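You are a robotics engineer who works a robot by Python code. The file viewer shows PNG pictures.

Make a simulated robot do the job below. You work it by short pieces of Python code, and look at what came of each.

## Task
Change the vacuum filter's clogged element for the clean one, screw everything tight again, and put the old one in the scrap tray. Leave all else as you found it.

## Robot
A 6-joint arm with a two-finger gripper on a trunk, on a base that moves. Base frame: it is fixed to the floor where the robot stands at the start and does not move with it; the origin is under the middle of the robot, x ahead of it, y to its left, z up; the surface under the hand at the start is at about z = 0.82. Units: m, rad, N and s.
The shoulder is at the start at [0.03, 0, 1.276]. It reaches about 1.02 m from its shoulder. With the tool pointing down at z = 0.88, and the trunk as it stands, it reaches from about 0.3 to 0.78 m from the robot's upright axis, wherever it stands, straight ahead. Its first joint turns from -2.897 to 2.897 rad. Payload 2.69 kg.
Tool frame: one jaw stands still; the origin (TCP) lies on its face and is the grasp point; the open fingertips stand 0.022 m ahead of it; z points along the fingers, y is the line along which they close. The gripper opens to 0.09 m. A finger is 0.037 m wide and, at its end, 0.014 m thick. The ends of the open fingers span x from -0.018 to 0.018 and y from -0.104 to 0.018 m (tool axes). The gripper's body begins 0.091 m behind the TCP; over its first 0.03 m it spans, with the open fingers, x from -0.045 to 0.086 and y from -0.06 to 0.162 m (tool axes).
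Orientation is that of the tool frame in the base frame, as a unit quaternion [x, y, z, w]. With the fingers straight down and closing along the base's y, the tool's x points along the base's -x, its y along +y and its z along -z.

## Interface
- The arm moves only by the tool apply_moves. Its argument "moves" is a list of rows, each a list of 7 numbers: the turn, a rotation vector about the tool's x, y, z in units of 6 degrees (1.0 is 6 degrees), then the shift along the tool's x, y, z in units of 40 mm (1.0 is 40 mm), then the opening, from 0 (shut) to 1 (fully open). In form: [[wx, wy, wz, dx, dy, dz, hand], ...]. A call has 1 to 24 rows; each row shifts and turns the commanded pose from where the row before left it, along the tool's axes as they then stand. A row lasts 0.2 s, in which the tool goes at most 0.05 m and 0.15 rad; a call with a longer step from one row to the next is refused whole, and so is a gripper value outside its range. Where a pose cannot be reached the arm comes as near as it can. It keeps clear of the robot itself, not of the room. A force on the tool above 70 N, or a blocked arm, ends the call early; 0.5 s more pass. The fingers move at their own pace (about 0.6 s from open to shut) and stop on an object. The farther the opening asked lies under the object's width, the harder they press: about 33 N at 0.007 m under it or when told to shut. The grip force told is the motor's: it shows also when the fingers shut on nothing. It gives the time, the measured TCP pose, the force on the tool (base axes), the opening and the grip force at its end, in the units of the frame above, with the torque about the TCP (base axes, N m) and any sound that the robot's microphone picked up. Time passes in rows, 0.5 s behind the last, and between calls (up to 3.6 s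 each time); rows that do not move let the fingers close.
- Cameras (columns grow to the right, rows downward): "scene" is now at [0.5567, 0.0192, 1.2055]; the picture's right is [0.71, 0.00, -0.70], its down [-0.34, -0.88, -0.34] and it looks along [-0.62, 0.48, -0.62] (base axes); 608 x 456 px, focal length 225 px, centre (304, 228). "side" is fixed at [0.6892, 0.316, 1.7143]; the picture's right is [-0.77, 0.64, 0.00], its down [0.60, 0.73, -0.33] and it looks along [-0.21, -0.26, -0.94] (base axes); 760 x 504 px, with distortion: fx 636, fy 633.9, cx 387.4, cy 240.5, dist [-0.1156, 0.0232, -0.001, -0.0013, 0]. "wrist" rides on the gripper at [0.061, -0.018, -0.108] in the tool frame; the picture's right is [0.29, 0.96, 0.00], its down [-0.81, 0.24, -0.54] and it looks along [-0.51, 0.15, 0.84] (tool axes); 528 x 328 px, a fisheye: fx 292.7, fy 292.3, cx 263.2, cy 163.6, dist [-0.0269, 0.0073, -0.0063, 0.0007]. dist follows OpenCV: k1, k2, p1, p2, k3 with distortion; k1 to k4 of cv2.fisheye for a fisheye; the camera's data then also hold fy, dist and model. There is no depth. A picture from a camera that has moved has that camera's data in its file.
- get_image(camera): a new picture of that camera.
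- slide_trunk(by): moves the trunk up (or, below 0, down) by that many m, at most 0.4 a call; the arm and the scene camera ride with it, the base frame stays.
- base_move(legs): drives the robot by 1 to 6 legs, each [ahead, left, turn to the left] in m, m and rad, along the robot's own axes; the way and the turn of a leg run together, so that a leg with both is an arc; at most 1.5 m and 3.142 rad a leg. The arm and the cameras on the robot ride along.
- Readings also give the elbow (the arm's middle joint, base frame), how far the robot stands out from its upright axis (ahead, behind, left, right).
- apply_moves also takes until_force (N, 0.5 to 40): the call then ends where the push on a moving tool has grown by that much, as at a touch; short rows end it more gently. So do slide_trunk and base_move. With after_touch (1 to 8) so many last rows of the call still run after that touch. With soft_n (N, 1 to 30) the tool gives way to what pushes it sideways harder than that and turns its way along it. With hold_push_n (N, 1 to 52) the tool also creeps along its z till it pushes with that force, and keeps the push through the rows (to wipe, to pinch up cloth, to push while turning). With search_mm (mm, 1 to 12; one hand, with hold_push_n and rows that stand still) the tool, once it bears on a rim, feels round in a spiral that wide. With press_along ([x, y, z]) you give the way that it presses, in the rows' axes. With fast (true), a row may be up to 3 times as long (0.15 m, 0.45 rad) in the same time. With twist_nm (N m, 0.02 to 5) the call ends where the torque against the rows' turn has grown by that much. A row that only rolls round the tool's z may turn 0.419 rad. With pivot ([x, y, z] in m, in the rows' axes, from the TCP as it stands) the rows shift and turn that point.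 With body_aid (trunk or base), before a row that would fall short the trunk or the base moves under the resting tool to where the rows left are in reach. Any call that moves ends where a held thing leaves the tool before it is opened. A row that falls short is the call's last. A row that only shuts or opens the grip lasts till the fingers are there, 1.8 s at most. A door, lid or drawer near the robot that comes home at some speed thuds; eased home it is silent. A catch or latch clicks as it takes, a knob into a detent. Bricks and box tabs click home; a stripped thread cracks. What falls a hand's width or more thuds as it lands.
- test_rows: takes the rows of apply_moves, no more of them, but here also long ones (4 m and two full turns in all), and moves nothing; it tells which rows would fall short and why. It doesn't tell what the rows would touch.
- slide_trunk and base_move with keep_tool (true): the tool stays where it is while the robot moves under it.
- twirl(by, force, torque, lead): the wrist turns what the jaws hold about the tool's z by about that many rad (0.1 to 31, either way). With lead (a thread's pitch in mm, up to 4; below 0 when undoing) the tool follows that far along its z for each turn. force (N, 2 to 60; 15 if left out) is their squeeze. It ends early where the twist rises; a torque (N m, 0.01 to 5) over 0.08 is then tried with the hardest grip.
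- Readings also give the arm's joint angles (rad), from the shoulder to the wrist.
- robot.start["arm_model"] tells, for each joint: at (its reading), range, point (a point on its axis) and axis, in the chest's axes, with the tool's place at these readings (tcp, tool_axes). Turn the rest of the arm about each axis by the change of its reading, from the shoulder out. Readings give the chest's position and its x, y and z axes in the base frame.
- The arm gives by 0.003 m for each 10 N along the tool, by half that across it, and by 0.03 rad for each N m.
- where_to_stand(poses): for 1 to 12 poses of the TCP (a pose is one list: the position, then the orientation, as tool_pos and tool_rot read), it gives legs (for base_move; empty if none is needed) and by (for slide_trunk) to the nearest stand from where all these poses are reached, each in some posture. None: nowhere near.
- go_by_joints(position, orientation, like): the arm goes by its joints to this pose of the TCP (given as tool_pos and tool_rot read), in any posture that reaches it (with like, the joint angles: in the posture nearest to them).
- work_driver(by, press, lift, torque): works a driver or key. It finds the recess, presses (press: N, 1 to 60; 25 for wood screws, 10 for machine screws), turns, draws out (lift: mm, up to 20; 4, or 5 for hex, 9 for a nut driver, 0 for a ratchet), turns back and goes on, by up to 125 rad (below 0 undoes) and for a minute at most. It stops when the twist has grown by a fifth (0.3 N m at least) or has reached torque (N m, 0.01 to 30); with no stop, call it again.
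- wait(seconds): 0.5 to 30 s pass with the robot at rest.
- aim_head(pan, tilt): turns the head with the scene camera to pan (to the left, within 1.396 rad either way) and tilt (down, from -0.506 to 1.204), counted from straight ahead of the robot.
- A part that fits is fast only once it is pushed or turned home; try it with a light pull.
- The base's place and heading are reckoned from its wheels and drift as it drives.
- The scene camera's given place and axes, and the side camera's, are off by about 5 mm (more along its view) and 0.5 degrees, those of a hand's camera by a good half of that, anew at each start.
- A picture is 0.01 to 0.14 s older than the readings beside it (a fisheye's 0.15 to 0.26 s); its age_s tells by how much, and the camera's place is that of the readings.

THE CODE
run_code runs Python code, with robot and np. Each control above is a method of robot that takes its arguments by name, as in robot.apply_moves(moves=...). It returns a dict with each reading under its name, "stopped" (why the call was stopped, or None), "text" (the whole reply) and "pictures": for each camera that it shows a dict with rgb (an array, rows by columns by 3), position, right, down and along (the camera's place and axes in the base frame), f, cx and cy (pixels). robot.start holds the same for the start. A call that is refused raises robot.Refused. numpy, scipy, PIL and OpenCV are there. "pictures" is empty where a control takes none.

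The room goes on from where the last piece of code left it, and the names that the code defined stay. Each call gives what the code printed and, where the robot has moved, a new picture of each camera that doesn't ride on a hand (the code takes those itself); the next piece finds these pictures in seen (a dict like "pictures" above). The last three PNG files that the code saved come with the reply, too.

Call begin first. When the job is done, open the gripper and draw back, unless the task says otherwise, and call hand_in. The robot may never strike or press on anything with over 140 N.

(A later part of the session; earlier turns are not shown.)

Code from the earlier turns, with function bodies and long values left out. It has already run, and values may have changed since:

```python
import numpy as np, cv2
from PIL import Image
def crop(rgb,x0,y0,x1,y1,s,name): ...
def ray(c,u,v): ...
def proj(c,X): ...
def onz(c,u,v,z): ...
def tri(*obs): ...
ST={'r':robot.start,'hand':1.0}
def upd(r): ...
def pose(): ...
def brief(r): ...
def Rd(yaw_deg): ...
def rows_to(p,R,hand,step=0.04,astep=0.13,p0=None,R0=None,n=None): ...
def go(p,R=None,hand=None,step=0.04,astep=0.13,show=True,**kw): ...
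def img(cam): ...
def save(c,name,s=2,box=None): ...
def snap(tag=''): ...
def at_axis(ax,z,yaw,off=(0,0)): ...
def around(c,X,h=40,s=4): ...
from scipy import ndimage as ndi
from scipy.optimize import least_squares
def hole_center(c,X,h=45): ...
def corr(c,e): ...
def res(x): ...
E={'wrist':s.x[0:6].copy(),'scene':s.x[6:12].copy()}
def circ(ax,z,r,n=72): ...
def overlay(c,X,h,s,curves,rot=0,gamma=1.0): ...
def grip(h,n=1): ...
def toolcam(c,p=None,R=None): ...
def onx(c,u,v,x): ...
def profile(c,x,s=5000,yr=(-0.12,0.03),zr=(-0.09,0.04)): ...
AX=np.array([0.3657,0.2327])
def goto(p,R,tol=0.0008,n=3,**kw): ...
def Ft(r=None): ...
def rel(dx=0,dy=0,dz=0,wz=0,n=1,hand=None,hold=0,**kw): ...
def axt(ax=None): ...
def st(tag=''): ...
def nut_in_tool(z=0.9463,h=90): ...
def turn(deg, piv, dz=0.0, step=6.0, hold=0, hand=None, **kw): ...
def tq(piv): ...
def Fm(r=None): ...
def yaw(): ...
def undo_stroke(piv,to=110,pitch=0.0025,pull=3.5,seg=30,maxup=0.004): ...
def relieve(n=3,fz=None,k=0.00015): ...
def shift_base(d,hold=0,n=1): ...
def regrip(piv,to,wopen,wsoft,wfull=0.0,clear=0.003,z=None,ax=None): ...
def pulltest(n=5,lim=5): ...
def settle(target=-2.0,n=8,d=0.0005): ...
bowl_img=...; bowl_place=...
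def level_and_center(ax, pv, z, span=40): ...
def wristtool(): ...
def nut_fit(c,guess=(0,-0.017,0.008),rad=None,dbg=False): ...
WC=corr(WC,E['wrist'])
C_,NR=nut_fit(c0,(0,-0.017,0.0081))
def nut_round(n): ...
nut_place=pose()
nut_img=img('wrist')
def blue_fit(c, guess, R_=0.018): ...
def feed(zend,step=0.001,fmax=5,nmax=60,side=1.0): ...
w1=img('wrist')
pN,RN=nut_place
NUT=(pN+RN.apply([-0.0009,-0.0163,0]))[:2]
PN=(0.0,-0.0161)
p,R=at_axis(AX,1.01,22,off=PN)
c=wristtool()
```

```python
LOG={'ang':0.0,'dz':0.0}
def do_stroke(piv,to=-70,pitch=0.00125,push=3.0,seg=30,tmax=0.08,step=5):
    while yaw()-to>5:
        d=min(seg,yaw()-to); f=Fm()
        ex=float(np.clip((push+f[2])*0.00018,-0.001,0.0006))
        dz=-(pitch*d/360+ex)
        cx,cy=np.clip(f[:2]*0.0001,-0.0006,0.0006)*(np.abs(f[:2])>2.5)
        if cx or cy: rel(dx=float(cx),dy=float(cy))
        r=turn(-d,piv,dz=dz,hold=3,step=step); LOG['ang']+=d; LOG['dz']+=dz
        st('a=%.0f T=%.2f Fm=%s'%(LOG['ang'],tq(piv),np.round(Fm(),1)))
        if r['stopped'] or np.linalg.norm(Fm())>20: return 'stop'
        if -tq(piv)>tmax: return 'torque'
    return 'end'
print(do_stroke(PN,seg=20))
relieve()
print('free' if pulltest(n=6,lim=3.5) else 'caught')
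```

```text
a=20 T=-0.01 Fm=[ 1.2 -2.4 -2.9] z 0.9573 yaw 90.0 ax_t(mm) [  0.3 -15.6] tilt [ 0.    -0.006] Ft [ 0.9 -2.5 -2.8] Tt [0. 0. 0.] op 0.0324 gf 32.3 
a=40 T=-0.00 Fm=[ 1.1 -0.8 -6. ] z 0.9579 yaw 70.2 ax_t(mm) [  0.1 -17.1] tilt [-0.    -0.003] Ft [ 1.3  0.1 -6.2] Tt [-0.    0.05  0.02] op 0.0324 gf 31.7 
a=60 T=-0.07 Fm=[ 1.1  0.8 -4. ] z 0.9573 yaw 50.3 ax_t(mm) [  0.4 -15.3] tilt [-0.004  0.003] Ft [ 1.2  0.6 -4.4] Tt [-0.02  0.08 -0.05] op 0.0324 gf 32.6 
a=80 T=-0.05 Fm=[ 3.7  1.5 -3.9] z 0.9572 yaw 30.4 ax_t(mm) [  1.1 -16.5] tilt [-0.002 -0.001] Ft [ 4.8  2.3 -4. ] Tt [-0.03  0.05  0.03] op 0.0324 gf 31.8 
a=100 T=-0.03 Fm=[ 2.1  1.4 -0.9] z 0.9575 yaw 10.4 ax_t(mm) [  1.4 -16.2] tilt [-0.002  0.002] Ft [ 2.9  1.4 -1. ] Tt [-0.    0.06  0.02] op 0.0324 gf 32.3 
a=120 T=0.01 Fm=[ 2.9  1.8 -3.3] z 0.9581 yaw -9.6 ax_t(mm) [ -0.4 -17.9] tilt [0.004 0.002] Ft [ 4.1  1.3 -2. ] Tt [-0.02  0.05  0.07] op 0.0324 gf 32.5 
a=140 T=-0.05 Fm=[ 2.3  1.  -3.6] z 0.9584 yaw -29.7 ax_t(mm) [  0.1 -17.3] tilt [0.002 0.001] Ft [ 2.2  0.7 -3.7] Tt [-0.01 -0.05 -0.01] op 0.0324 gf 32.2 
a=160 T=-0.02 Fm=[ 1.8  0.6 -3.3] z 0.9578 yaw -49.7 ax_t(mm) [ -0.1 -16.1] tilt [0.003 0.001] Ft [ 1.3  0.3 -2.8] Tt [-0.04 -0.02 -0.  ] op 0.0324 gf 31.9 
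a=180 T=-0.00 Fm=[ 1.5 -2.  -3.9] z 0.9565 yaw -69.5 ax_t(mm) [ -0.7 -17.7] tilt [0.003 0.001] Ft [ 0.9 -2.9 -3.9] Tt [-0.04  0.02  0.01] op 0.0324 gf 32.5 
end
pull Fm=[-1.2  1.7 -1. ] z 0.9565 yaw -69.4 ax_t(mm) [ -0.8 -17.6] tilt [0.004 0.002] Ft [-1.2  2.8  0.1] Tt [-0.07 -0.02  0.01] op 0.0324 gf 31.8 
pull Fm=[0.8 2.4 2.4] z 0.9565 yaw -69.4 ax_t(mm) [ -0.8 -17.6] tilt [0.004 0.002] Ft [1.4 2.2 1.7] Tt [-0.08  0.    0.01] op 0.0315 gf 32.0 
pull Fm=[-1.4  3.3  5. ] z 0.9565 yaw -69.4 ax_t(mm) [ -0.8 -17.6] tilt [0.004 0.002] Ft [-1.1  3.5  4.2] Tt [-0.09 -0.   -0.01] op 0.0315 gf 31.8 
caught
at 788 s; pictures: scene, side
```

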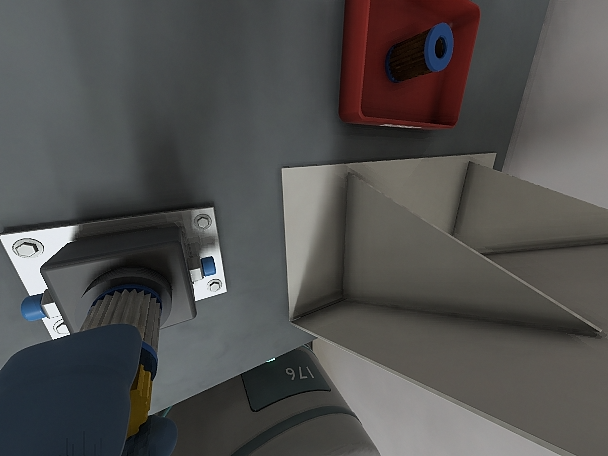

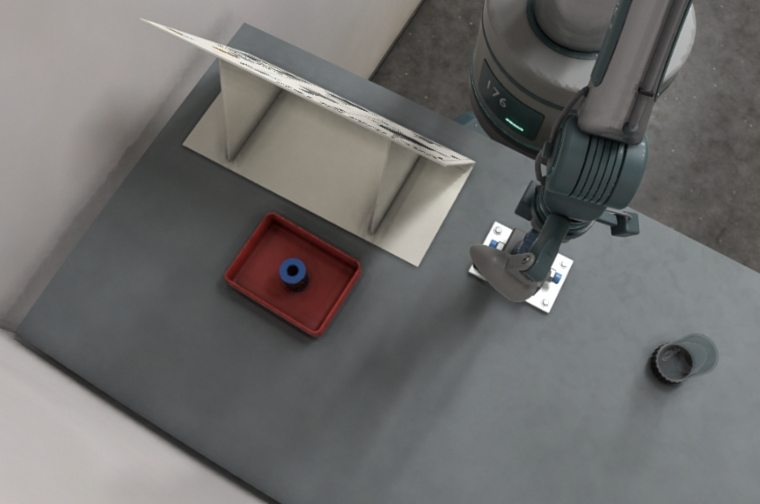

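```python
rel(dz=0.0015,hold=3)
def nut_in(n):
    for k in range(n):
        z=0.9548+0.001*max(1170-LOG['ang'],0)/360
        if not regrip(PN,110,0.046,0.031,z=z): return 'stop'
        print('nut',nut_fit(wristtool(),rad=NR))
        s_=do_stroke(PN,push=1.0,seg=45 if LOG['ang']<850 else 20,tmax=0.085,step=6)
        if s_!='end': return s_
print(nut_in(4))
save(img('wrist'),'a.png',4,(100,40,340,240))
```

```text
recentre [ 0.2 -0.5  0.9] tilt [ 0.0008 -0.0042]
soft z 0.9580 yaw 109.7 ax_t(mm) [ -0.9 -14.6] tilt [ 0. -0.] Ft [ 1.5 -0.3 -2. ] Tt [0.02 0.04 0.01] op 0.0325 gf 6.1 
grip z 0.9580 yaw 109.7 ax_t(mm) [ -1.  -14.3] tilt [-0.001 -0.002] Ft [ 2.9 -0.3 -1.1] Tt [-0.06  0.01  0.03] op 0.0319 gf 31.0 
nut [-0.0014 -0.0162  0.0109]
a=225 T=-0.01 Fm=[-0.7 -1.8 -0.8] z 0.9585 yaw 64.9 ax_t(mm) [  0.7 -16.6] tilt [-0.001  0.002] Ft [-0.1 -1.6 -0.2] Tt [ 0.03 -0.04 -0.01] op 0.0319 gf 30.7 
a=270 T=-0.00 Fm=[-3.4  1.3  0.2] z 0.9574 yaw 19.8 ax_t(mm) [ -0.1 -16.3] tilt [-0.002  0.002] Ft [-3.6  0.6 -0.7] Tt [-0.04 -0.01 -0.06] op 0.0319 gf 30.4 
a=315 T=-0.00 Fm=[1.3 2.7 0. ] z 0.9563 yaw -25.2 ax_t(mm) [  0.7 -17.8] tilt [0.    0.002] Ft [1.9 3.5 0.1] Tt [-0.05 -0.02  0.03] op 0.0319 gf 29.9 
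a=360 T=0.05 Fm=[ 1.6  1.6 -0.2] z 0.9592 yaw -69.7 ax_t(mm) [ -0.  -15.8] tilt [0.006 0.005] Ft [ 2.6  2.4 -0.3] Tt [-0.04  0.    0.09] op 0.0319 gf 30.6 
recentre [-1.5 -1.2 -0.6] tilt [0.0011 0.0009]
soft z 0.9573 yaw 109.8 ax_t(mm) [ -1.3 -16. ] tilt [-0.     0.003] Ft [-0.5 -2.4  0. ] Tt [ 0.05 -0.04  0.02] op 0.0329 gf 5.5 
grip z 0.9574 yaw 109.8 ax_t(mm) [ -1.2 -15.4] tilt [-0.002  0.001] Ft [-0.3  1.3 -0.4] Tt [ 0.   -0.03  0.01] op 0.032 gf 30.7 
nut [-0.0017 -0.0162  0.0103]
a=405 T=0.02 Fm=[ 2.4 -2.   0.1] z 0.9563 yaw 64.6 ax_t(mm) [  0.3 -15.7] tilt [-0.003  0.001] Ft [ 2.1 -2.8 -0.3] Tt [0.03 0.09 0.05] op 0.032 gf 30.1 
a=450 T=-0.03 Fm=[ 1.2  2.  -0.1] z 0.9570 yaw 20.0 ax_t(mm) [ -0.1 -16.4] tilt [-0.001  0.004] Ft [0.9 1.4 0.6] Tt [ 0.02 -0.03 -0.02] op 0.032 gf 30.0 
a=495 T=0.01 Fm=[5.9 2.4 0.1] z 0.9569 yaw -25.1 ax_t(mm) [ -1.8 -16.6] tilt [-0.003  0.007] Ft [ 5.9  2.  -0.1] Tt [-0.05  0.04  0.11] op 0.032 gf 30.1 
a=540 T=-0.05 Fm=[3.4 0.8 0. ] z 0.9574 yaw -69.8 ax_t(mm) [ -0.7 -17.7] tilt [0.005 0.007] Ft [ 2.5 -0.1 -0.4] Tt [-0.06  0.06 -0.01] op 0.032 gf 29.8 
recentre [ 0.4 -0.9 -1.6] tilt [0.0019 0.0012]
soft z 0.9544 yaw 110.0 ax_t(mm) [  0.8 -15. ] tilt [-0.001 -0.002] Ft [ 0.3 -0.2 -0.1] Tt [0.   0.02 0.02] op 0.0322 gf 5.9 
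grip z 0.9544 yaw 110.1 ax_t(mm) [  0.7 -14.5] tilt [-0.001 -0.002] Ft [-1.8  1.2  0.1] Tt [-0.04  0.01 -0.03] op 0.0317 gf 30.7 
nut [-0.0006 -0.0162  0.0094]
a=585 T=-0.01 Fm=[ 2.6 -2.5 -0. ] z 0.9548 yaw 64.7 ax_t(mm) [  0.7 -16.5] tilt [0. 0.] Ft [ 2.6 -3.1  0. ] Tt [ 0.01 -0.04  0.03] op 0.0317 gf 30.3 
a=630 T=-0.01 Fm=[-2.9 -2.2 -0. ] z 0.9559 yaw 20.0 ax_t(mm) [  1.8 -16.8] tilt [-0.001  0.006] Ft [-3.  -3.4 -0.3] Tt [ 0.01 -0.03 -0.06] op 0.0317 gf 30.5 
a=675 T=-0.04 Fm=[-3.7 -1.3  0. ] z 0.9564 yaw -24.7 ax_t(mm) [  0.7 -18.1] tilt [0.    0.002] Ft [-3.3 -0.9  0.1] Tt [-0.04 -0.   -0.09] op 0.0317 gf 30.7 
a=720 T=-0.02 Fm=[-2.2 -1.7 -0.5] z 0.9544 yaw -69.8 ax_t(mm) [  0.4 -16.7] tilt [0.002 0.003] Ft [-2.6 -0.6 -1.5] Tt [-0.07 -0.02 -0.06] op 0.0317 gf 30.3 
recentre [-0.2 -0.2  0.5] tilt [0.0041 0.001 ]
soft z 0.9573 yaw 109.8 ax_t(mm) [ -1.6 -15. ] tilt [-0.008 -0.001] Ft [-0.9  0.1 -0.2] Tt [-0.02  0.05  0.02] op 0.0322 gf 5.7 
grip z 0.9567 yaw 109.8 ax_t(mm) [ -1.3 -14.5] tilt [-0.008 -0.001] Ft [ 2.4 -1.6 -0.5] Tt [-0.29  0.01  0.04] op 0.0319 gf 29.8 
nut [-0.0019 -0.0162  0.0106]
a=765 T=-0.01 Fm=[ 0.5  2.6 -0.9] z 0.9566 yaw 64.8 ax_t(mm) [ -1.1 -16.2] tilt [-0.007  0.003] Ft [0.9 3.6 0.4] Tt [0.05 0.06 0.  ] op 0.0317 gf 30.7 
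a=810 T=0.01 Fm=[ 1.6  1.5 -0.1] z 0.9566 yaw 19.9 ax_t(mm) [ -0.6 -14.7] tilt [-0.007  0.003] Ft [1.9 1.8 0.2] Tt [-0.27 -0.01  0.04] op 0.032 gf 30.9 
a=855 T=0.03 Fm=[5.7 2.6 0.2] z 0.9551 yaw -25.3 ax_t(mm) [  0.1 -15.9] tilt [-0.005  0.007] Ft [5.7 3.  0.5] Tt [-0.01  0.05  0.12] op 0.0313 gf 30.7 
a=899 T=-0.02 Fm=[3.8 0.9 0.5] z 0.9560 yaw -70.0 ax_t(mm) [ -2.4 -16. ] tilt [-0.001  0.006] Ft [ 3.3  1.2 -0.1] Tt [-0.   -0.02  0.03] op 0.0313 gf 30.6 
None
at 899 s; pictures: scene, side, a.png
```

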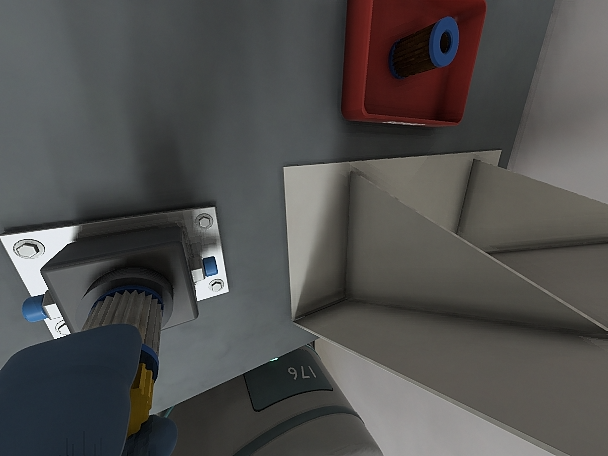

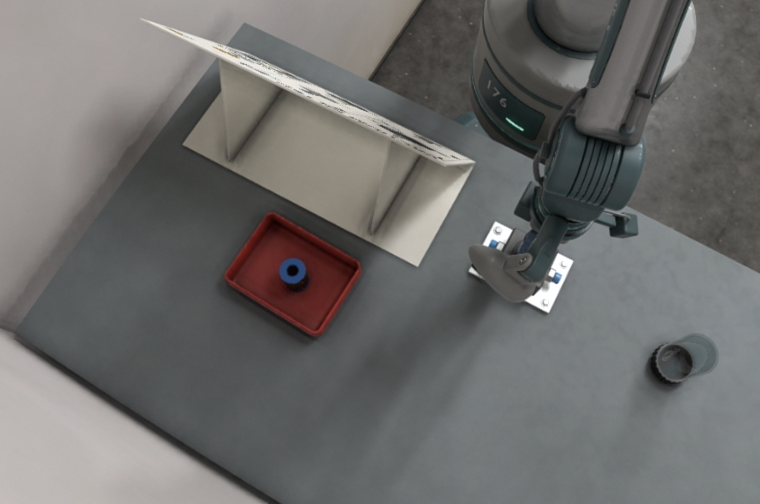

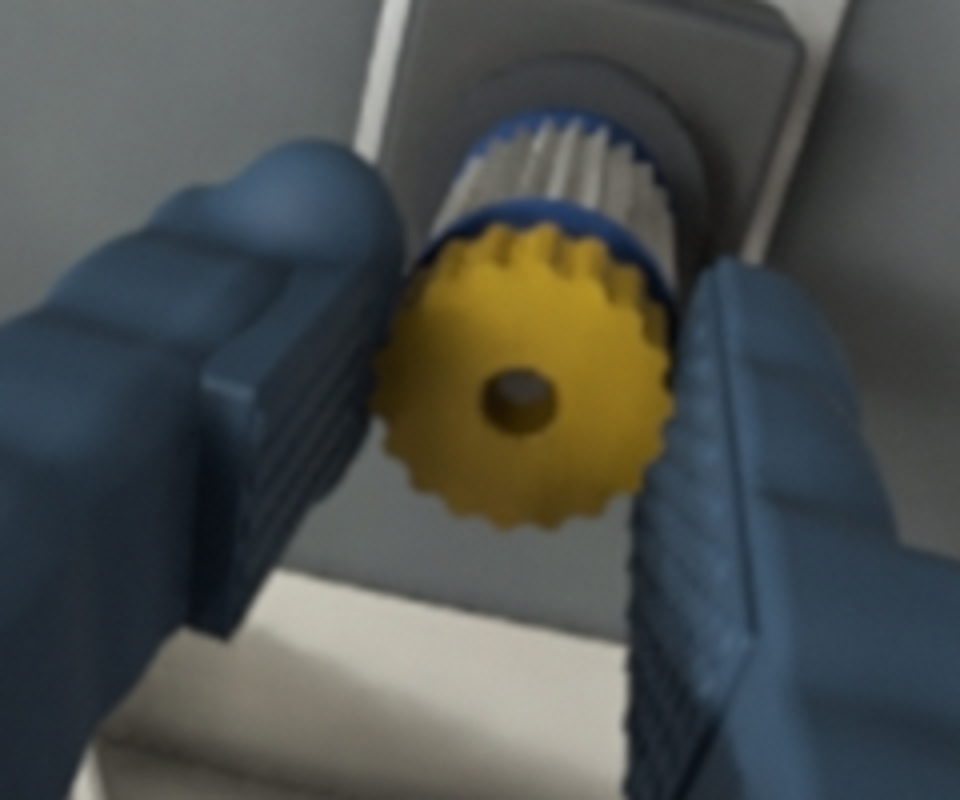

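```python
print(nut_in(2))
save(img('wrist'),'a.png',4,(100,40,340,240))
```

```text
recentre [ 0.1 -1.7 -1. ] tilt [-0.0028  0.0007]
soft z 0.9530 yaw 110.5 ax_t(mm) [  0.  -16.1] tilt [-0.006 -0.001] Ft [-0.8 -2.7  0.5] Tt [ 0.04 -0.02 -0.04] op 0.0327 gf 5.8 
grip z 0.9530 yaw 110.4 ax_t(mm) [ -0.1 -15.6] tilt [-0.007 -0.003] Ft [ 2.7 -0.8  0.8] Tt [-0.08 -0.01  0.03] op 0.0314 gf 30.2 
nut [-0.0014 -0.0162  0.0092]
a=919 T=-0.01 Fm=[ 3.4 -0.8 -0.2] z 0.9545 yaw 90.2 ax_t(mm) [  1.5 -16.6] tilt [-0.006  0.003] Ft [ 3.  -1.   0.5] Tt [-0.01 -0.01  0.04] op 0.0314 gf 30.6 
a=939 T=-0.04 Fm=[ 3.8  1.  -0.2] z 0.9536 yaw 70.2 ax_t(mm) [  0.3 -14.8] tilt [-0.007 -0.   ] Ft [5.1 1.4 0. ] Tt [-0.01  0.03  0.04] op 0.0314 gf 30.3 
a=959 T=-0.03 Fm=[ 1.7  3.3 -1.3] z 0.9550 yaw 50.1 ax_t(mm) [  0.  -16.2] tilt [-0.005  0.002] Ft [ 1.4  4.  -1.1] Tt [ 0.04  0.11 -0.01] op 0.0314 gf 29.2 
a=979 T=0.01 Fm=[ 4.3  1.9 -0.7] z 0.9547 yaw 30.1 ax_t(mm) [ -0.2 -16.3] tilt [-0.005  0.003] Ft [ 3.8  2.1 -0.1] Tt [0.04 0.11 0.07] op 0.0314 gf 29.9 
a=999 T=-0.02 Fm=[-0.3  0.8 -0.2] z 0.9536 yaw 10.4 ax_t(mm) [  1.  -15.7] tilt [-0.007  0.005] Ft [-0.2  4.1 -0.6] Tt [-0.06  0.01 -0.02] op 0.0314 gf 30.3 
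a=1019 T=-0.08 Fm=[3.3 2.9 0.3] z 0.9528 yaw -9.8 ax_t(mm) [  0.3 -16.7] tilt [-0.003  0.006] Ft [3.2 4.3 0.6] Tt [-0.04  0.09 -0.03] op 0.0314 gf 29.5 
a=1039 T=-0.10 Fm=[2.3 2.  0. ] z 0.9534 yaw -29.3 ax_t(mm) [ -1.2 -16.5] tilt [-0.002  0.007] Ft [ 1.3  2.6 -0.3] Tt [-0.3   0.01 -0.08] op 0.0314 gf 30.5 
torque
at 929 s; pictures: scene, side, a.png
```

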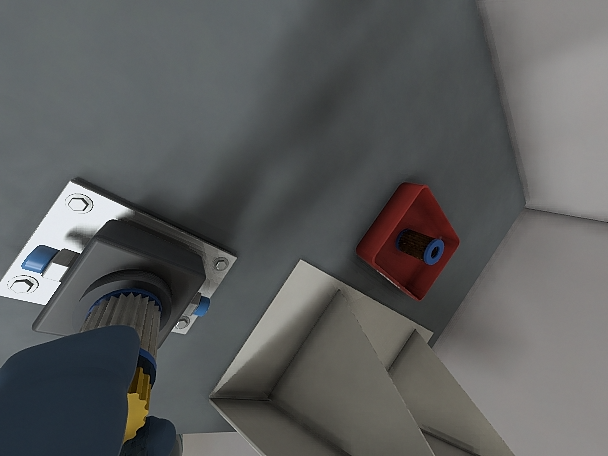

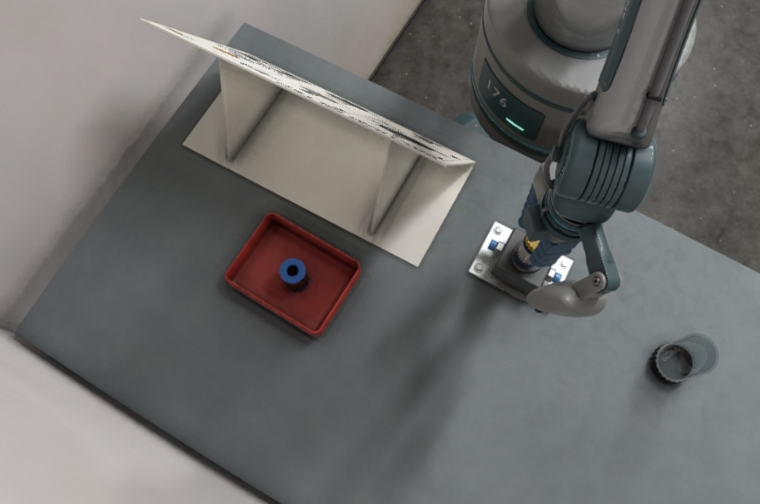

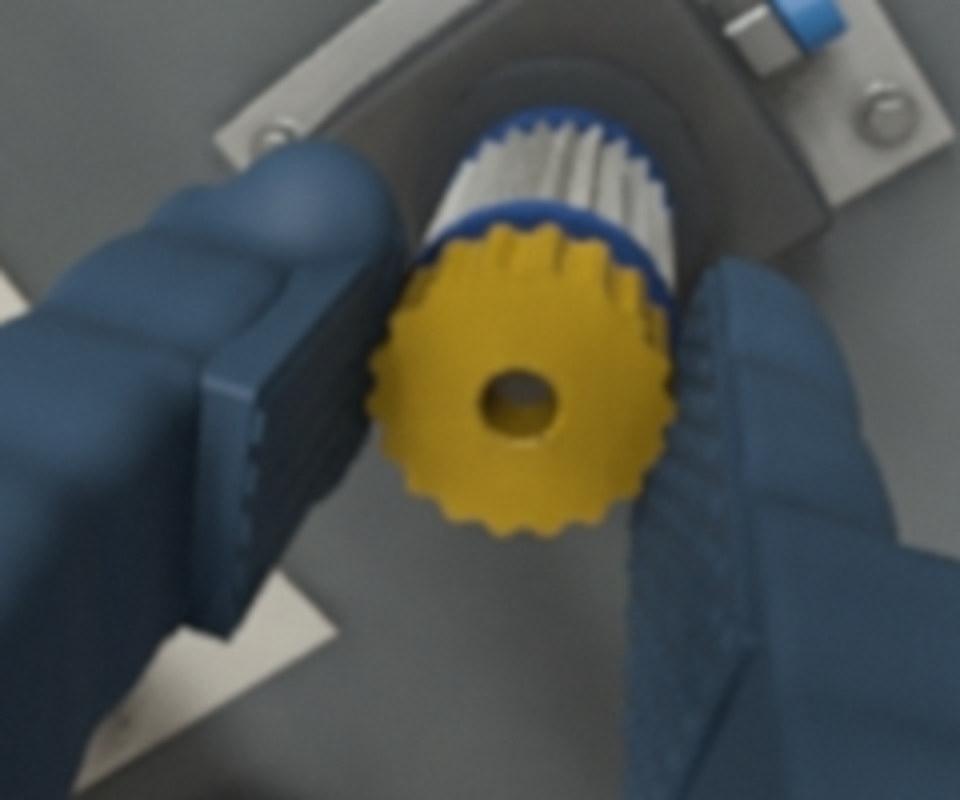

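```python
def tqm(piv,n=3):
    v=[tq(piv)]
    for i in range(n-1): rel(); v.append(tq(piv))
    return float(np.mean(v))
regrip(PN,70,0.046,0.031,z=0.9556)
wA=wristtool(); print('nut',nut_fit(wA,rad=NR))
for i in range(16):
    r=turn(-5,PN,step=2.5,dz=-0.00002); LOG['ang']+=5
    T=tqm(PN); st('a=%.0f T=%.3f'%(LOG['ang'],T))
    if r['stopped'] or -T>0.25: break
wB=wristtool()
Image.fromarray(np.hstack([cv2.resize(x['rgb'][40:240,120:320],None,fx=4,fy=4,interpolation=cv2.INTER_CUBIC) for x in(wA,wB)])).save('a.png')
```

```text
recentre [-0.2 -0.8  2. ] tilt [-0.0048 -0.001 ]
soft z 0.9554 yaw 69.9 ax_t(mm) [  0.7 -16.6] tilt [0.007 0.005] Ft [ 0.  -1.9 -0.4] Tt [-0.03 -0.01  0.05] op 0.0319 gf 4.5 
grip z 0.9554 yaw 70.0 ax_t(mm) [  0.8 -16.1] tilt [0.003 0.002] Ft [ 0.3  2.5 -1.5] Tt [-0.08 -0.   -0.06] op 0.0314 gf 30.1 
nut [-0.0014 -0.0158  0.0119]
a=1044 T=-0.069 z 0.9550 yaw 64.7 ax_t(mm) [  0.1 -15.4] tilt [0.005 0.003] Ft [-0.2  2.3 -0.8] Tt [ 0.05 -0.07 -0.07] op 0.0314 gf 30.3 
a=1049 T=-0.070 z 0.9550 yaw 59.8 ax_t(mm) [  0.6 -15.4] tilt [0.006 0.001] Ft [-0.5  1.8 -0.6] Tt [ 0.03 -0.03 -0.05] op 0.0314 gf 29.9 
a=1054 T=-0.045 z 0.9549 yaw 54.8 ax_t(mm) [  1.3 -16. ] tilt [0.004 0.   ] Ft [-0.4  1.5  0.2] Tt [ 0.02 -0.06  0.05] op 0.0314 gf 29.8 
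a=1059 T=-0.037 z 0.9548 yaw 49.6 ax_t(mm) [  0.3 -15.7] tilt [ 0.002 -0.004] Ft [1.1 1.6 3.6] Tt [0.09 0.   0.03] op 0.0314 gf 29.6 
a=1064 T=-0.078 z 0.9559 yaw 44.9 ax_t(mm) [  1.  -15.4] tilt [0. 0.] Ft [3.7 0.9 3.8] Tt [0.06 0.09 0.01] op 0.0314 gf 30.3 
a=1069 T=-0.065 z 0.9538 yaw 39.9 ax_t(mm) [  1.7 -16.1] tilt [-0.001  0.002] Ft [3.5 3.9 2.7] Tt [0.07 0.03 0.01] op 0.0314 gf 30.2 
a=1074 T=-0.108 z 0.9546 yaw 34.7 ax_t(mm) [  1.3 -15.8] tilt [-0.003  0.001] Ft [6.8 3.2 1.1] Tt [-0.01 -0.02  0.03] op 0.0314 gf 30.1 
a=1079 T=-0.120 z 0.9554 yaw 29.7 ax_t(mm) [  0.6 -15.3] tilt [-0.003  0.003] Ft [ 5.7  2.2 -0.3] Tt [-0.    0.15  0.02] op 0.0314 gf 30.1 
a=1084 T=-0.129 z 0.9540 yaw 25.0 ax_t(mm) [  0.5 -16. ] tilt [-0.005  0.003] Ft [4.9 2.5 3. ] Tt [-0.    0.01 -0.01] op 0.0314 gf 29.9 
a=1089 T=-0.179 z 0.9548 yaw 19.9 ax_t(mm) [  1.4 -15.3] tilt [-0.005  0.003] Ft [6.4 2.  2. ] Tt [-0.05  0.02 -0.01] op 0.0314 gf 29.6 
a=1094 T=-0.192 z 0.9554 yaw 15.2 ax_t(mm) [ -0.  -16.7] tilt [-0.003  0.006] Ft [ 5.3 -0.  -0.2] Tt [-0.03  0.01 -0.07] op 0.0314 gf 29.8 
a=1099 T=-0.160 z 0.9542 yaw 10.0 ax_t(mm) [  0.8 -16.6] tilt [-0.005  0.006] Ft [ 5.2 -0.3 -1.1] Tt [-0.07  0.06 -0.04] op 0.0314 gf 30.0 
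a=1104 T=-0.148 z 0.9547 yaw 5.0 ax_t(mm) [  0.8 -15.1] tilt [-0.     0.004] Ft [ 3.7 -0.5 -1.1] Tt [ 0.06  0.11 -0.03] op 0.0314 gf 29.7 
a=1109 T=-0.242 z 0.9552 yaw -0.0 ax_t(mm) [ -0.4 -16.2] tilt [-0.004  0.004] Ft [ 7.  -0.5  3.2] Tt [-0.07  0.   -0.11] op 0.0314 gf 30.8 
a=1114 T=-0.262 z 0.9548 yaw -5.0 ax_t(mm) [  1.2 -16.7] tilt [-0.002  0.006] Ft [ 6.7 -4.3  2. ] Tt [-0.06  0.2  -0.12] op 0.0314 gf 29.9
at 967 s; pictures: scene, side, a.png
```

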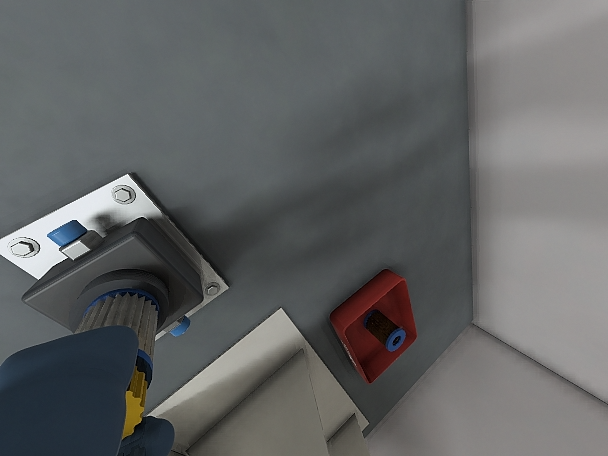

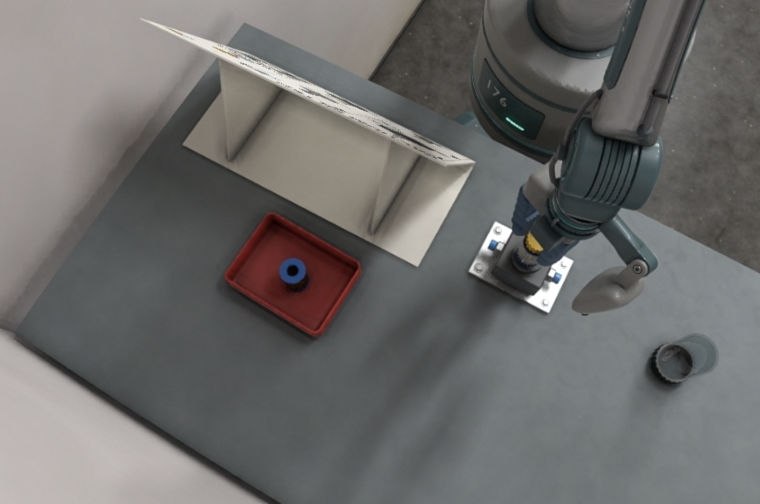

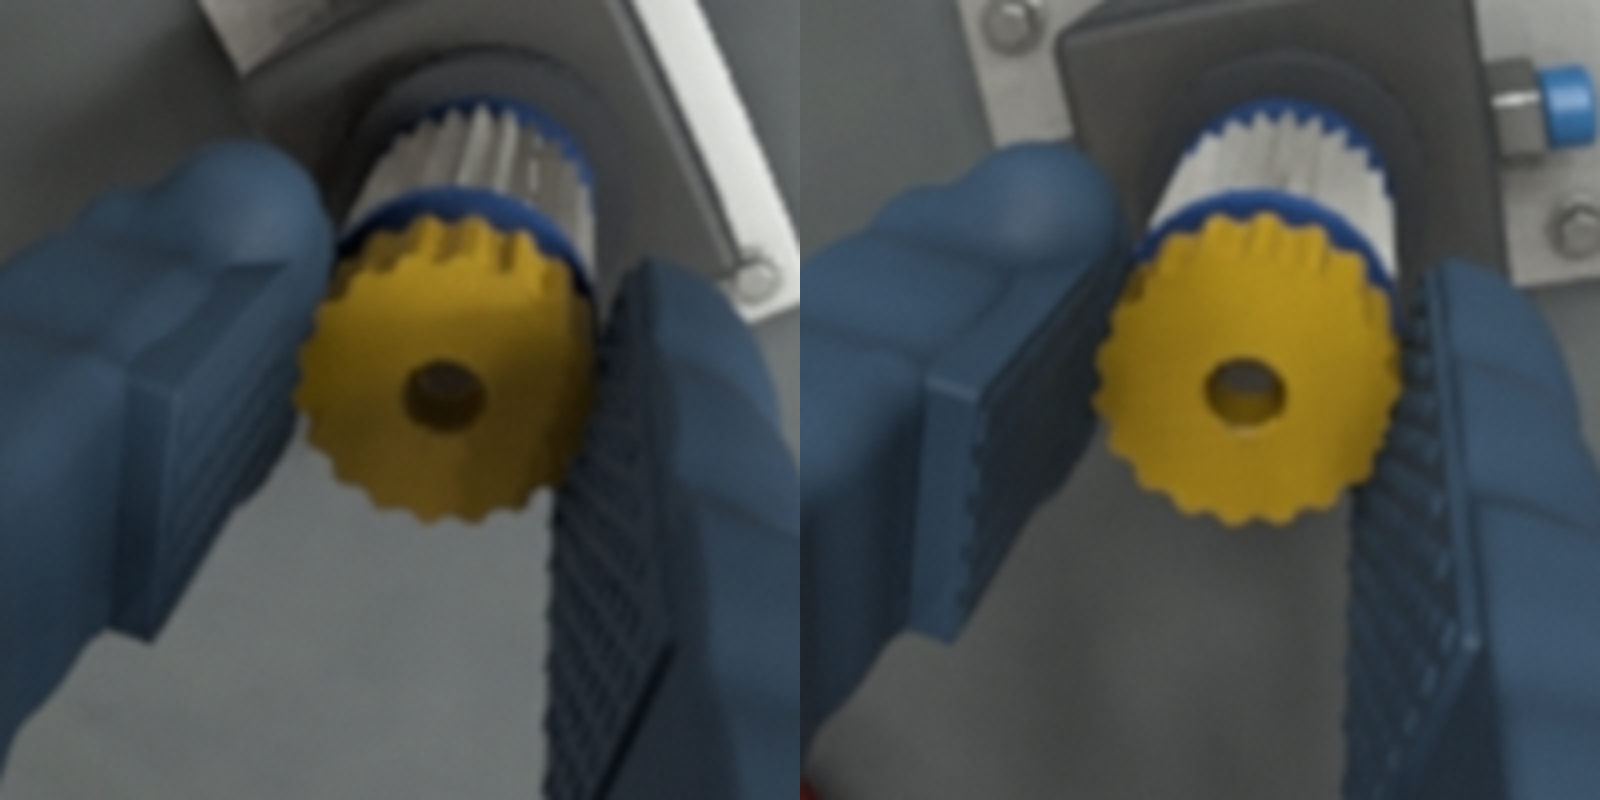

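```python
rel(hold=3); relieve(n=5); st('eased T=%.3f'%tqm(PN,5))
for i in range(4):
    r=turn(-2.5,PN,step=1.25); LOG['ang']+=2.5
    T=tqm(PN,6); st('a=%.0f T=%.3f'%(LOG['ang'],T))
    if r['stopped'] or -T>0.27: break
```

```text
eased T=-0.005 z 0.9547 yaw -5.0 ax_t(mm) [  1.2 -16.7] tilt [0. 0.] Ft [-0.4  0.   0.6] Tt [ 0.11  0.07 -0.01] op 0.0314 gf 30.3 
a=1117 T=-0.186 z 0.9552 yaw -7.6 ax_t(mm) [  0.5 -15.7] tilt [0.    0.002] Ft [ 2.4 -1.2  3.9] Tt [-0.07  0.05 -0.09] op 0.0314 gf 30.1 
a=1119 T=-0.198 z 0.9548 yaw -10.0 ax_t(mm) [  0.7 -16.1] tilt [-0.002  0.002] Ft [1.8 2.9 3.1] Tt [-0.06  0.02 -0.09] op 0.0314 gf 30.0 
a=1122 T=-0.198 z 0.9545 yaw -12.5 ax_t(mm) [  0.1 -15.5] tilt [-0.002  0.004] Ft [1.7 3.  3.9] Tt [-0.06  0.06 -0.1 ] op 0.0314 gf 29.6 
a=1124 T=-0.178 z 0.9543 yaw -15.3 ax_t(mm) [  0.9 -15.8] tilt [0.001 0.006] Ft [-0.4  3.3 -0.9] Tt [-0.    0.03 -0.11] op 0.0314 gf 30.6
at 979 s; pictures: scene, side
```

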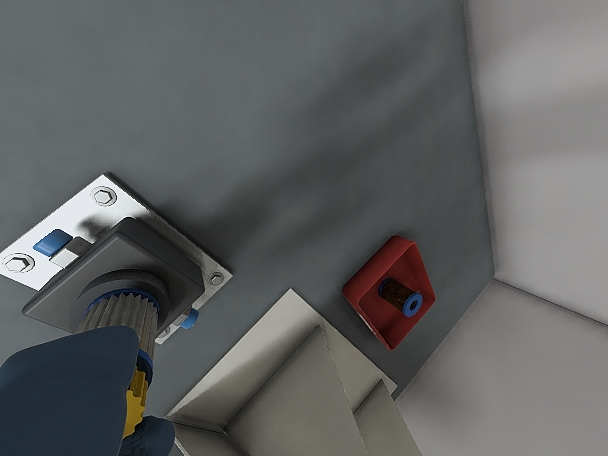

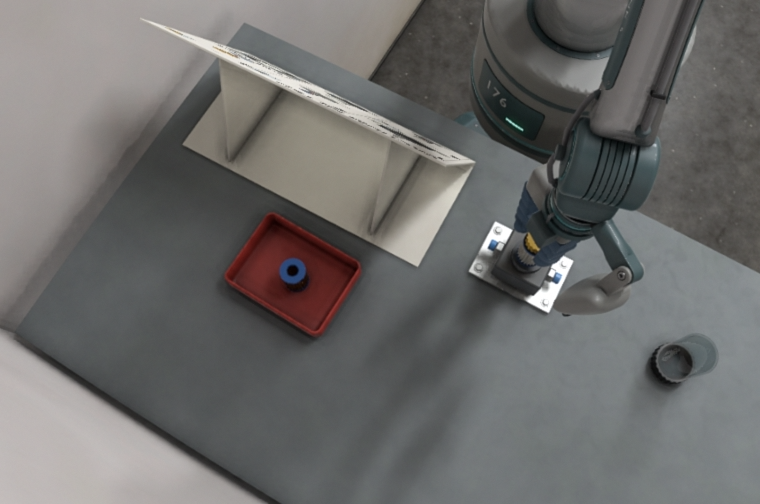

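```python
wC=wristtool()
r=turn(-3,PN,step=1.5); LOG['ang']+=3
for i in range(6):
    print(tq(PN),np.round(Ft()[0],1),np.round(Ft()[1],2)); rel()
wD=wristtool()
Image.fromarray(np.hstack([cv2.resize(x['rgb'][80:190,175:285],None,fx=4,fy=4,interpolation=cv2.INTER_CUBIC) for x in(wA,wB,wC,wD)])).save('a.png')
def knurl(c):
    C=nut_fit(c,rad=NR); a=c['rgb'].astype(np.float32); y=cv2.resize((a[...,0]+a[...,1])/2-a[...,2],None,fx=3,fy=3,interpolation=cv2.INTER_CUBIC)
    ts=np.radians(np.arange(115,245,0.5)); v=0
    for rr in (0.0164,0.0168,0.0172):
        q=(proj(c,C+rr*np.stack([np.cos(ts),np.sin(ts),0*ts],1))+.5)*3-.5
        v=v+ndi.map_coordinates(y,[q[:,1],q[:,0]],order=1)
    v=(v-ndi.gaussian_filter1d(v,25))*np.hanning(len(v))
    z=[np.sum(v*np.exp(1j*n*ts)) for n in (18,20,22,24)]
    k=int(np.argmax(np.abs(z))); n=(18,20,22,24)[k]
    return n,round(float(np.degrees(np.angle(z[k]))/n),2)
print([knurl(x) for x in (wA,wB,wC,wD)])
```

```text
-0.408 [ 3.6 -0.2  1. ] [-0.09 -0.02 -0.35]
-0.256 [ 2.9 -0.2 -0.1] [-0.09  0.01 -0.21]
-0.206 [ 3.5 -0.7 -1.1] [-0.19  0.02 -0.15]
-0.187 [4.1 0.3 0.2] [-0.18 -0.03 -0.12]
-0.137 [3.5 0.3 0.7] [-0.18  0.01 -0.08]
-0.104 [ 3.3 -0.2  0.4] [-0.13 -0.02 -0.05]
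[(18, -6.49), (18, -8.95), (18, -9.62), (18, -9.86)]
at 982 s; pictures: scene, side, a.png
```

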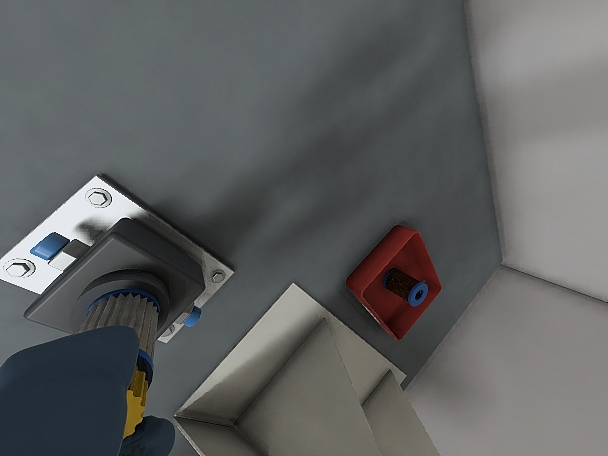

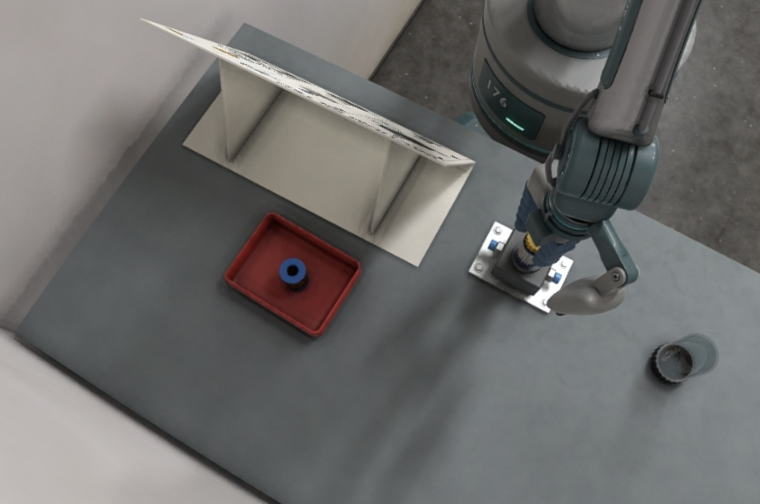

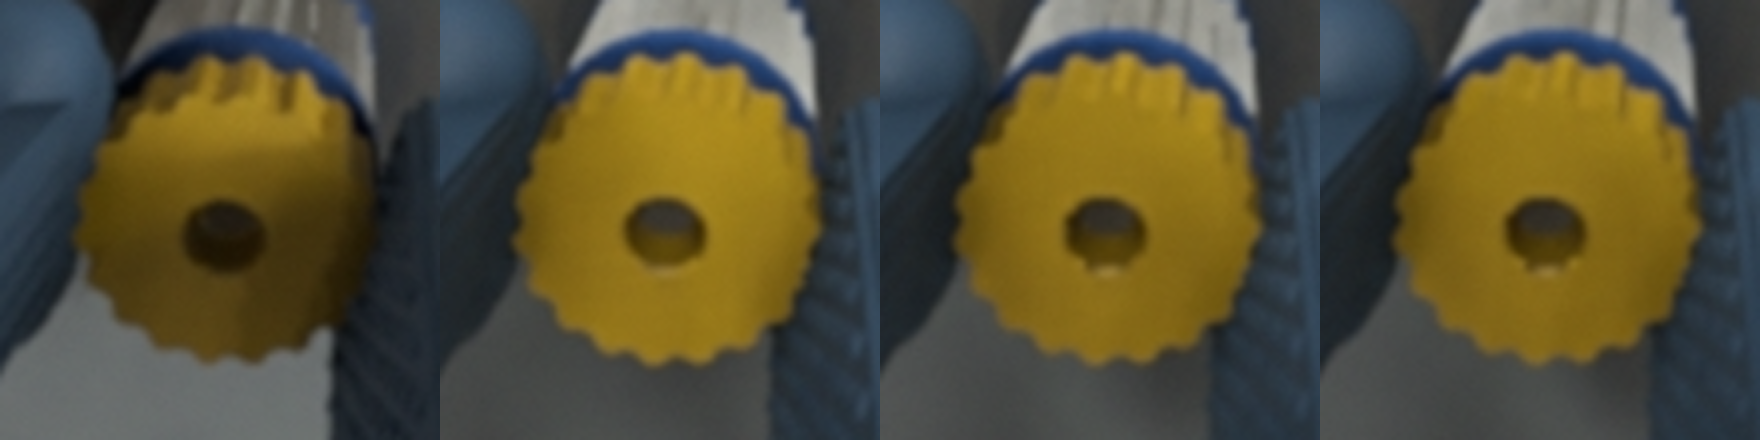

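```python
KNOWN=set(robot.start.keys())|{'mean force',"joints allow a turn about the tool's z of"}
def upd(r):
    if 'tool_pos' in r: ST['r']=r
    ex={k:r[k] for k in r if k not in KNOWN}
    if ex: print('EXTRA',ex)
    return r
print(ST['r']['text'])
relieve(fz=0)
rel(hand=0.046/0.09,hold=1); rel(dy=0.003,hold=1)
r=rel(dz=-0.04,n=6,until_force=4); st('up')
turn(22-yaw(),(0,-0.02),step=7); w1=img('wrist')
r=rel(dz=-0.03,n=2)
pB,RB=bowl_place; BOWL=(pB+RB.apply([0.001,-0.0266,0]))[:2]; print(BOWL)
p,R=at_axis(BOWL,1.02,22,off=(0,-0.033)); r=go(p,R,step=0.03,hand=0.082/0.09)
p,R=at_axis(BOWL,0.955,22,off=(0,-0.033)); r=go(p,R,step=0.03)
level_and_center(BOWL,(0,-0.033),0.95,span=30); st('above')
v=snap('bowl'); c=corr(v['wrist'],E['wrist'])
Image.fromarray(overlay(c,[*BOWL,0.87],100,5,[circ(BOWL,0.82,0.029),circ(BOWL,0.839,0.029),circ(BOWL,0.909,0.0265)],gamma=0.8)).save('b.png')
save(w1,'a.png')
```

```text
clock: 981.6
tool_pos: [0.371, 0.2486, 0.9562]
tool_rot: [0.157, 0.988, 0.005, -0.001]
contact_force: [-4.4, 0.4, 0.2]
mean force: [-3.44, 0.81, -0.54]
ft_torque: [0.17, -0.07, 0.09]
opening: 0.0314
grasp_force: 30.5
joint angles: [-0.623, 0.278, 0.0, 2.173, 0.014, 0.682, 0.929]
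elbow: [0.1517, 0.0853, 1.4601]
joints allow a turn about the tool's z of: [2.094, -3.84]
trunk travel left (down, up): [-0.147, 0.393]
robot x, y, heading: [0.0028, 0.0036, 0.001]
stands out: [0.482, 0.27, 0.364, 0.27]
chest position: [0.0018, 0.0012, 1.0789]
chest axes: [[1.0, 0.0, -0.0016], [0.0, 1.0, -0.0013], [0.0016, 0.0013, 1.0]]
head pan, tilt: [-0.499, 0.349]
up z 0.9936 yaw -18.2 ax_t(mm) [  0.4 -18.9] tilt [-0.004  0.001] Ft [-0.3 -0.1 -0. ] Tt [-0.01  0.   -0.02] op 0.0466 gf 0.2 
[0.2981 0.479 ]
t 991.4 pos [0.2848, 0.5112, 1.0197] yaw 21.9 z [ 0.0004 -0.002  -1.    ] F [-0.2, -0.1, 0.0] T [-0.01, 0.01, 0.03] op 0.0822 gf 0.0 q [-1.11, 0.49, 0.0, 1.618, -0.002, 1.033, 0.73]  
t 992.5 pos [0.2866, 0.5097, 0.955] yaw 21.9 z [-0.0016 -0.0023 -1.    ] F [-0.3, -0.2, -0.4] T [0.03, -0.02, -0.02] op 0.0822 gf 0.1 q [-1.105, 0.567, 0.0, 1.684, 0.0, 0.888, 0.721]  
centre corr [-1.2  0.5 -3.9] tilt [-0.0055  0.002 ]
above z 0.9499 yaw 22.0 ax_t(mm) [  29.1 -287.9] tilt [ 0.006 -0.001] Ft [ 0.1  0.  -0.3] Tt [ 0.02 -0.02 -0.  ] op 0.0822 gf 0.0
at 998 s; pictures: scene, side, b.png, a.png
```

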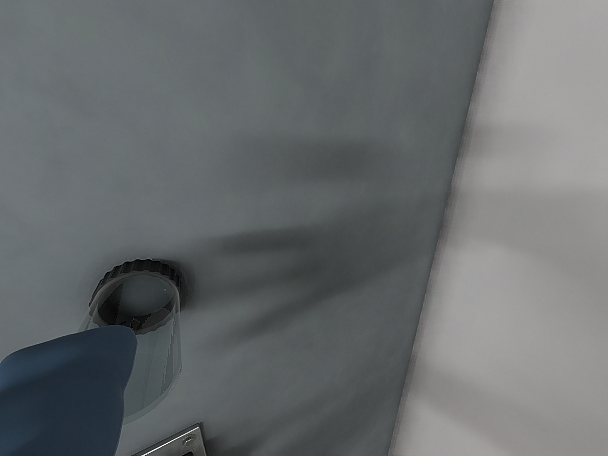

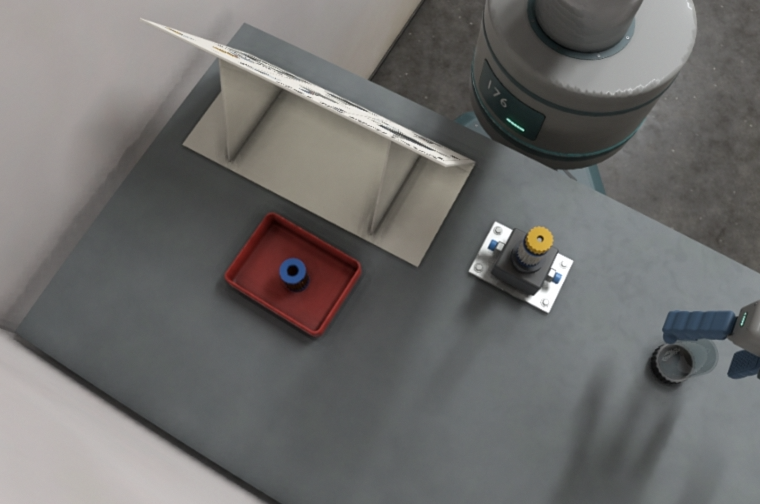

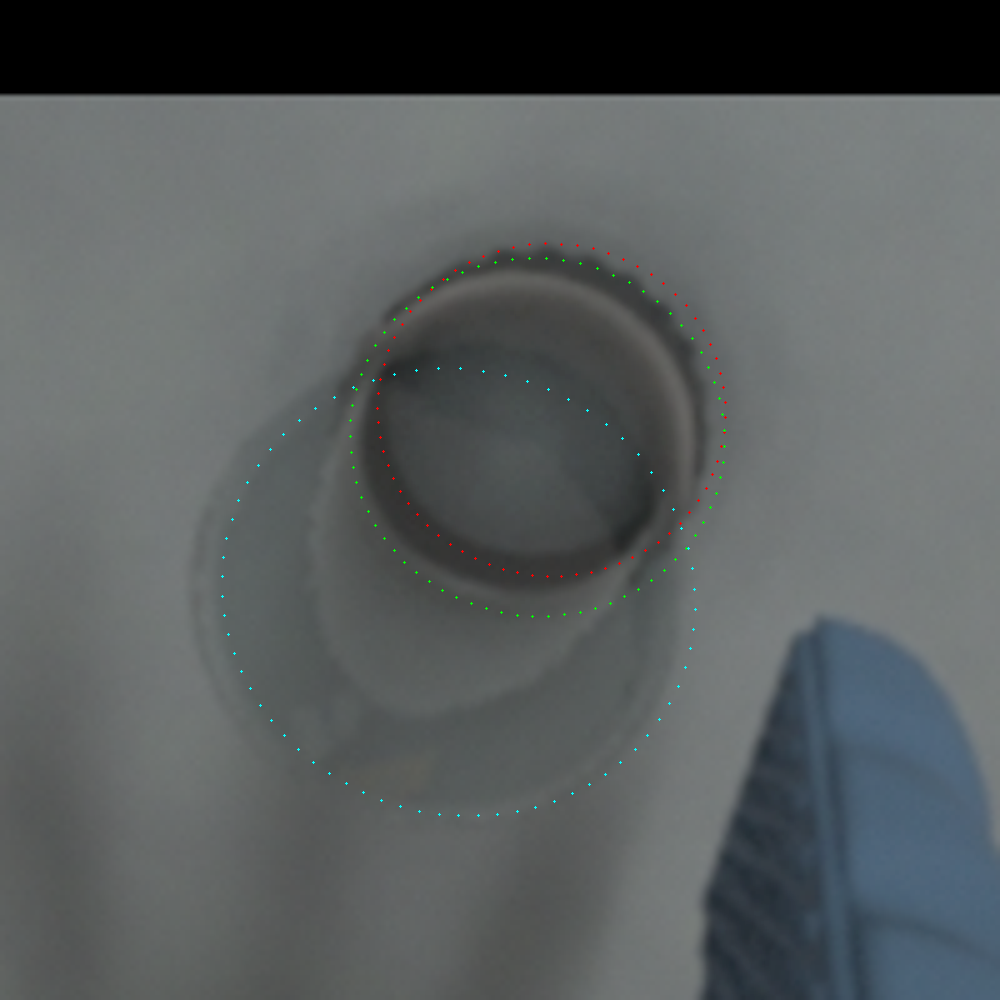

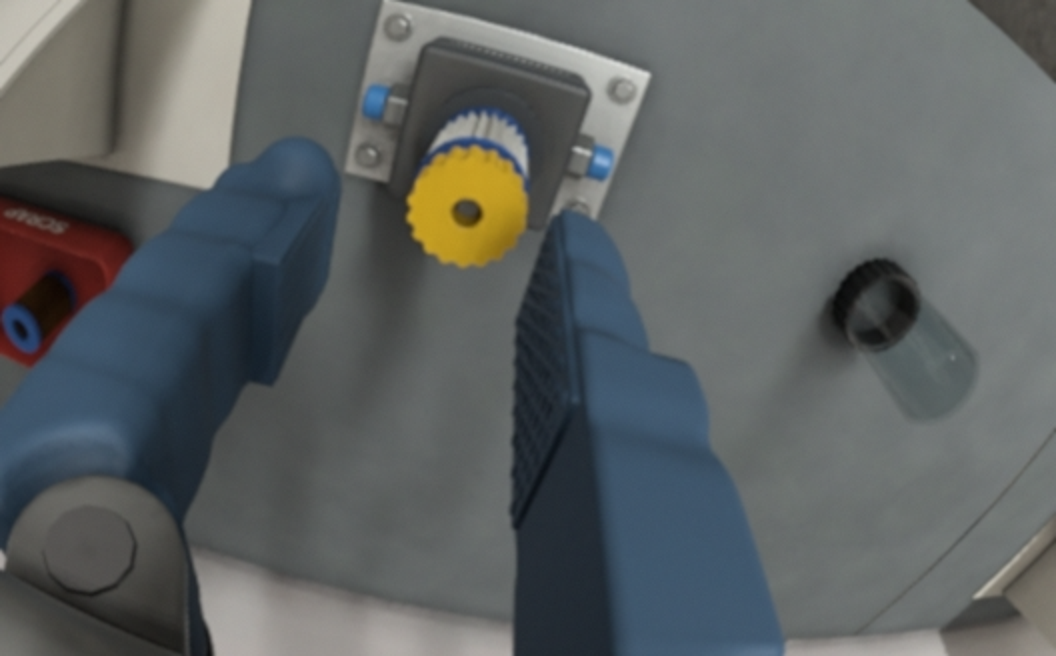

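```python
def ring_fit(c,guess,R_=0.029):
    a=cv2.GaussianBlur(cv2.resize(c['rgb'].astype(np.float32).mean(2),None,fx=3,fy=3,interpolation=cv2.INTER_CUBIC),(0,0),1)
    C=np.array(guess,float)
    for it in range(3):
        near=np.arctan2(*(c['position']-C)[[1,0]]); Q=[]
        for t in near+np.radians(np.arange(-65,66,2)):
            rr=np.arange(0.025,0.035,0.0001); X=C+np.outer(rr,[np.cos(t),np.sin(t),0])
            q=(proj(c,X)+.5)*3-.5; pr=ndi.map_coordinates(a,[q[:,1],q[:,0]],order=1)
            g=np.gradient(ndi.gaussian_filter1d(pr,3)); k=np.argmax(g)
            if 3<k<len(rr)-3: Q.append(X[k])
        Q=np.array(Q)
        s=least_squares(lambda x:np.hypot(Q[:,0]-x[0],Q[:,1]-x[1])-R_,C[:2],loss='soft_l1',f_scale=0.0004,x_scale=0.001)
        C[:2]=s.x
    return C,len(Q)
cb=dict(WC); cb['rgb']=bowl_img['rgb']; print('as set down',ring_fit(cb,(0.001,-0.027,0.057)))
rel(dy=-0.002)
r=rel(dz=0.0745,n=22,until_force=2.5); st('down')
for i in range(5):
    zt=pose()[0][2]-0.820
    C,n=ring_fit(wristtool(),(0,-0.033 if i==0 else -0.029,zt)); print(C,n)
    d=C[:2]-np.array([0.0,-0.0282])
    if np.abs(d).max()<0.0008: break
    rel(dx=float(d[0])*0.7,dy=float(d[1])*0.7,n=2,hold=2)
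c=wristtool()
Image.fromarray(np.hstack([cv2.resize(x['rgb'][20:270,90:300],None,fx=3.5,fy=3.5,interpolation=cv2.INTER_CUBIC) for x in(cb,c)])).save('a.png')
```

```text
as set down (array([ 0.0019, -0.0272,  0.057 ]), 66)
down z 0.8754 yaw 22.0 ax_t(mm) [  29.9 -284.9] tilt [ 0.006 -0.001] Ft [ 0.2 -0.   0.5] Tt [ 0.    0.02 -0.  ] op 0.0822 gf 0.0 
[-0.0001 -0.0335  0.0554] 66
[-0.0008 -0.0295  0.0551] 66
[-0.0006 -0.0284  0.0564] 66
at 1005 s; pictures: scene, side, a.png
```

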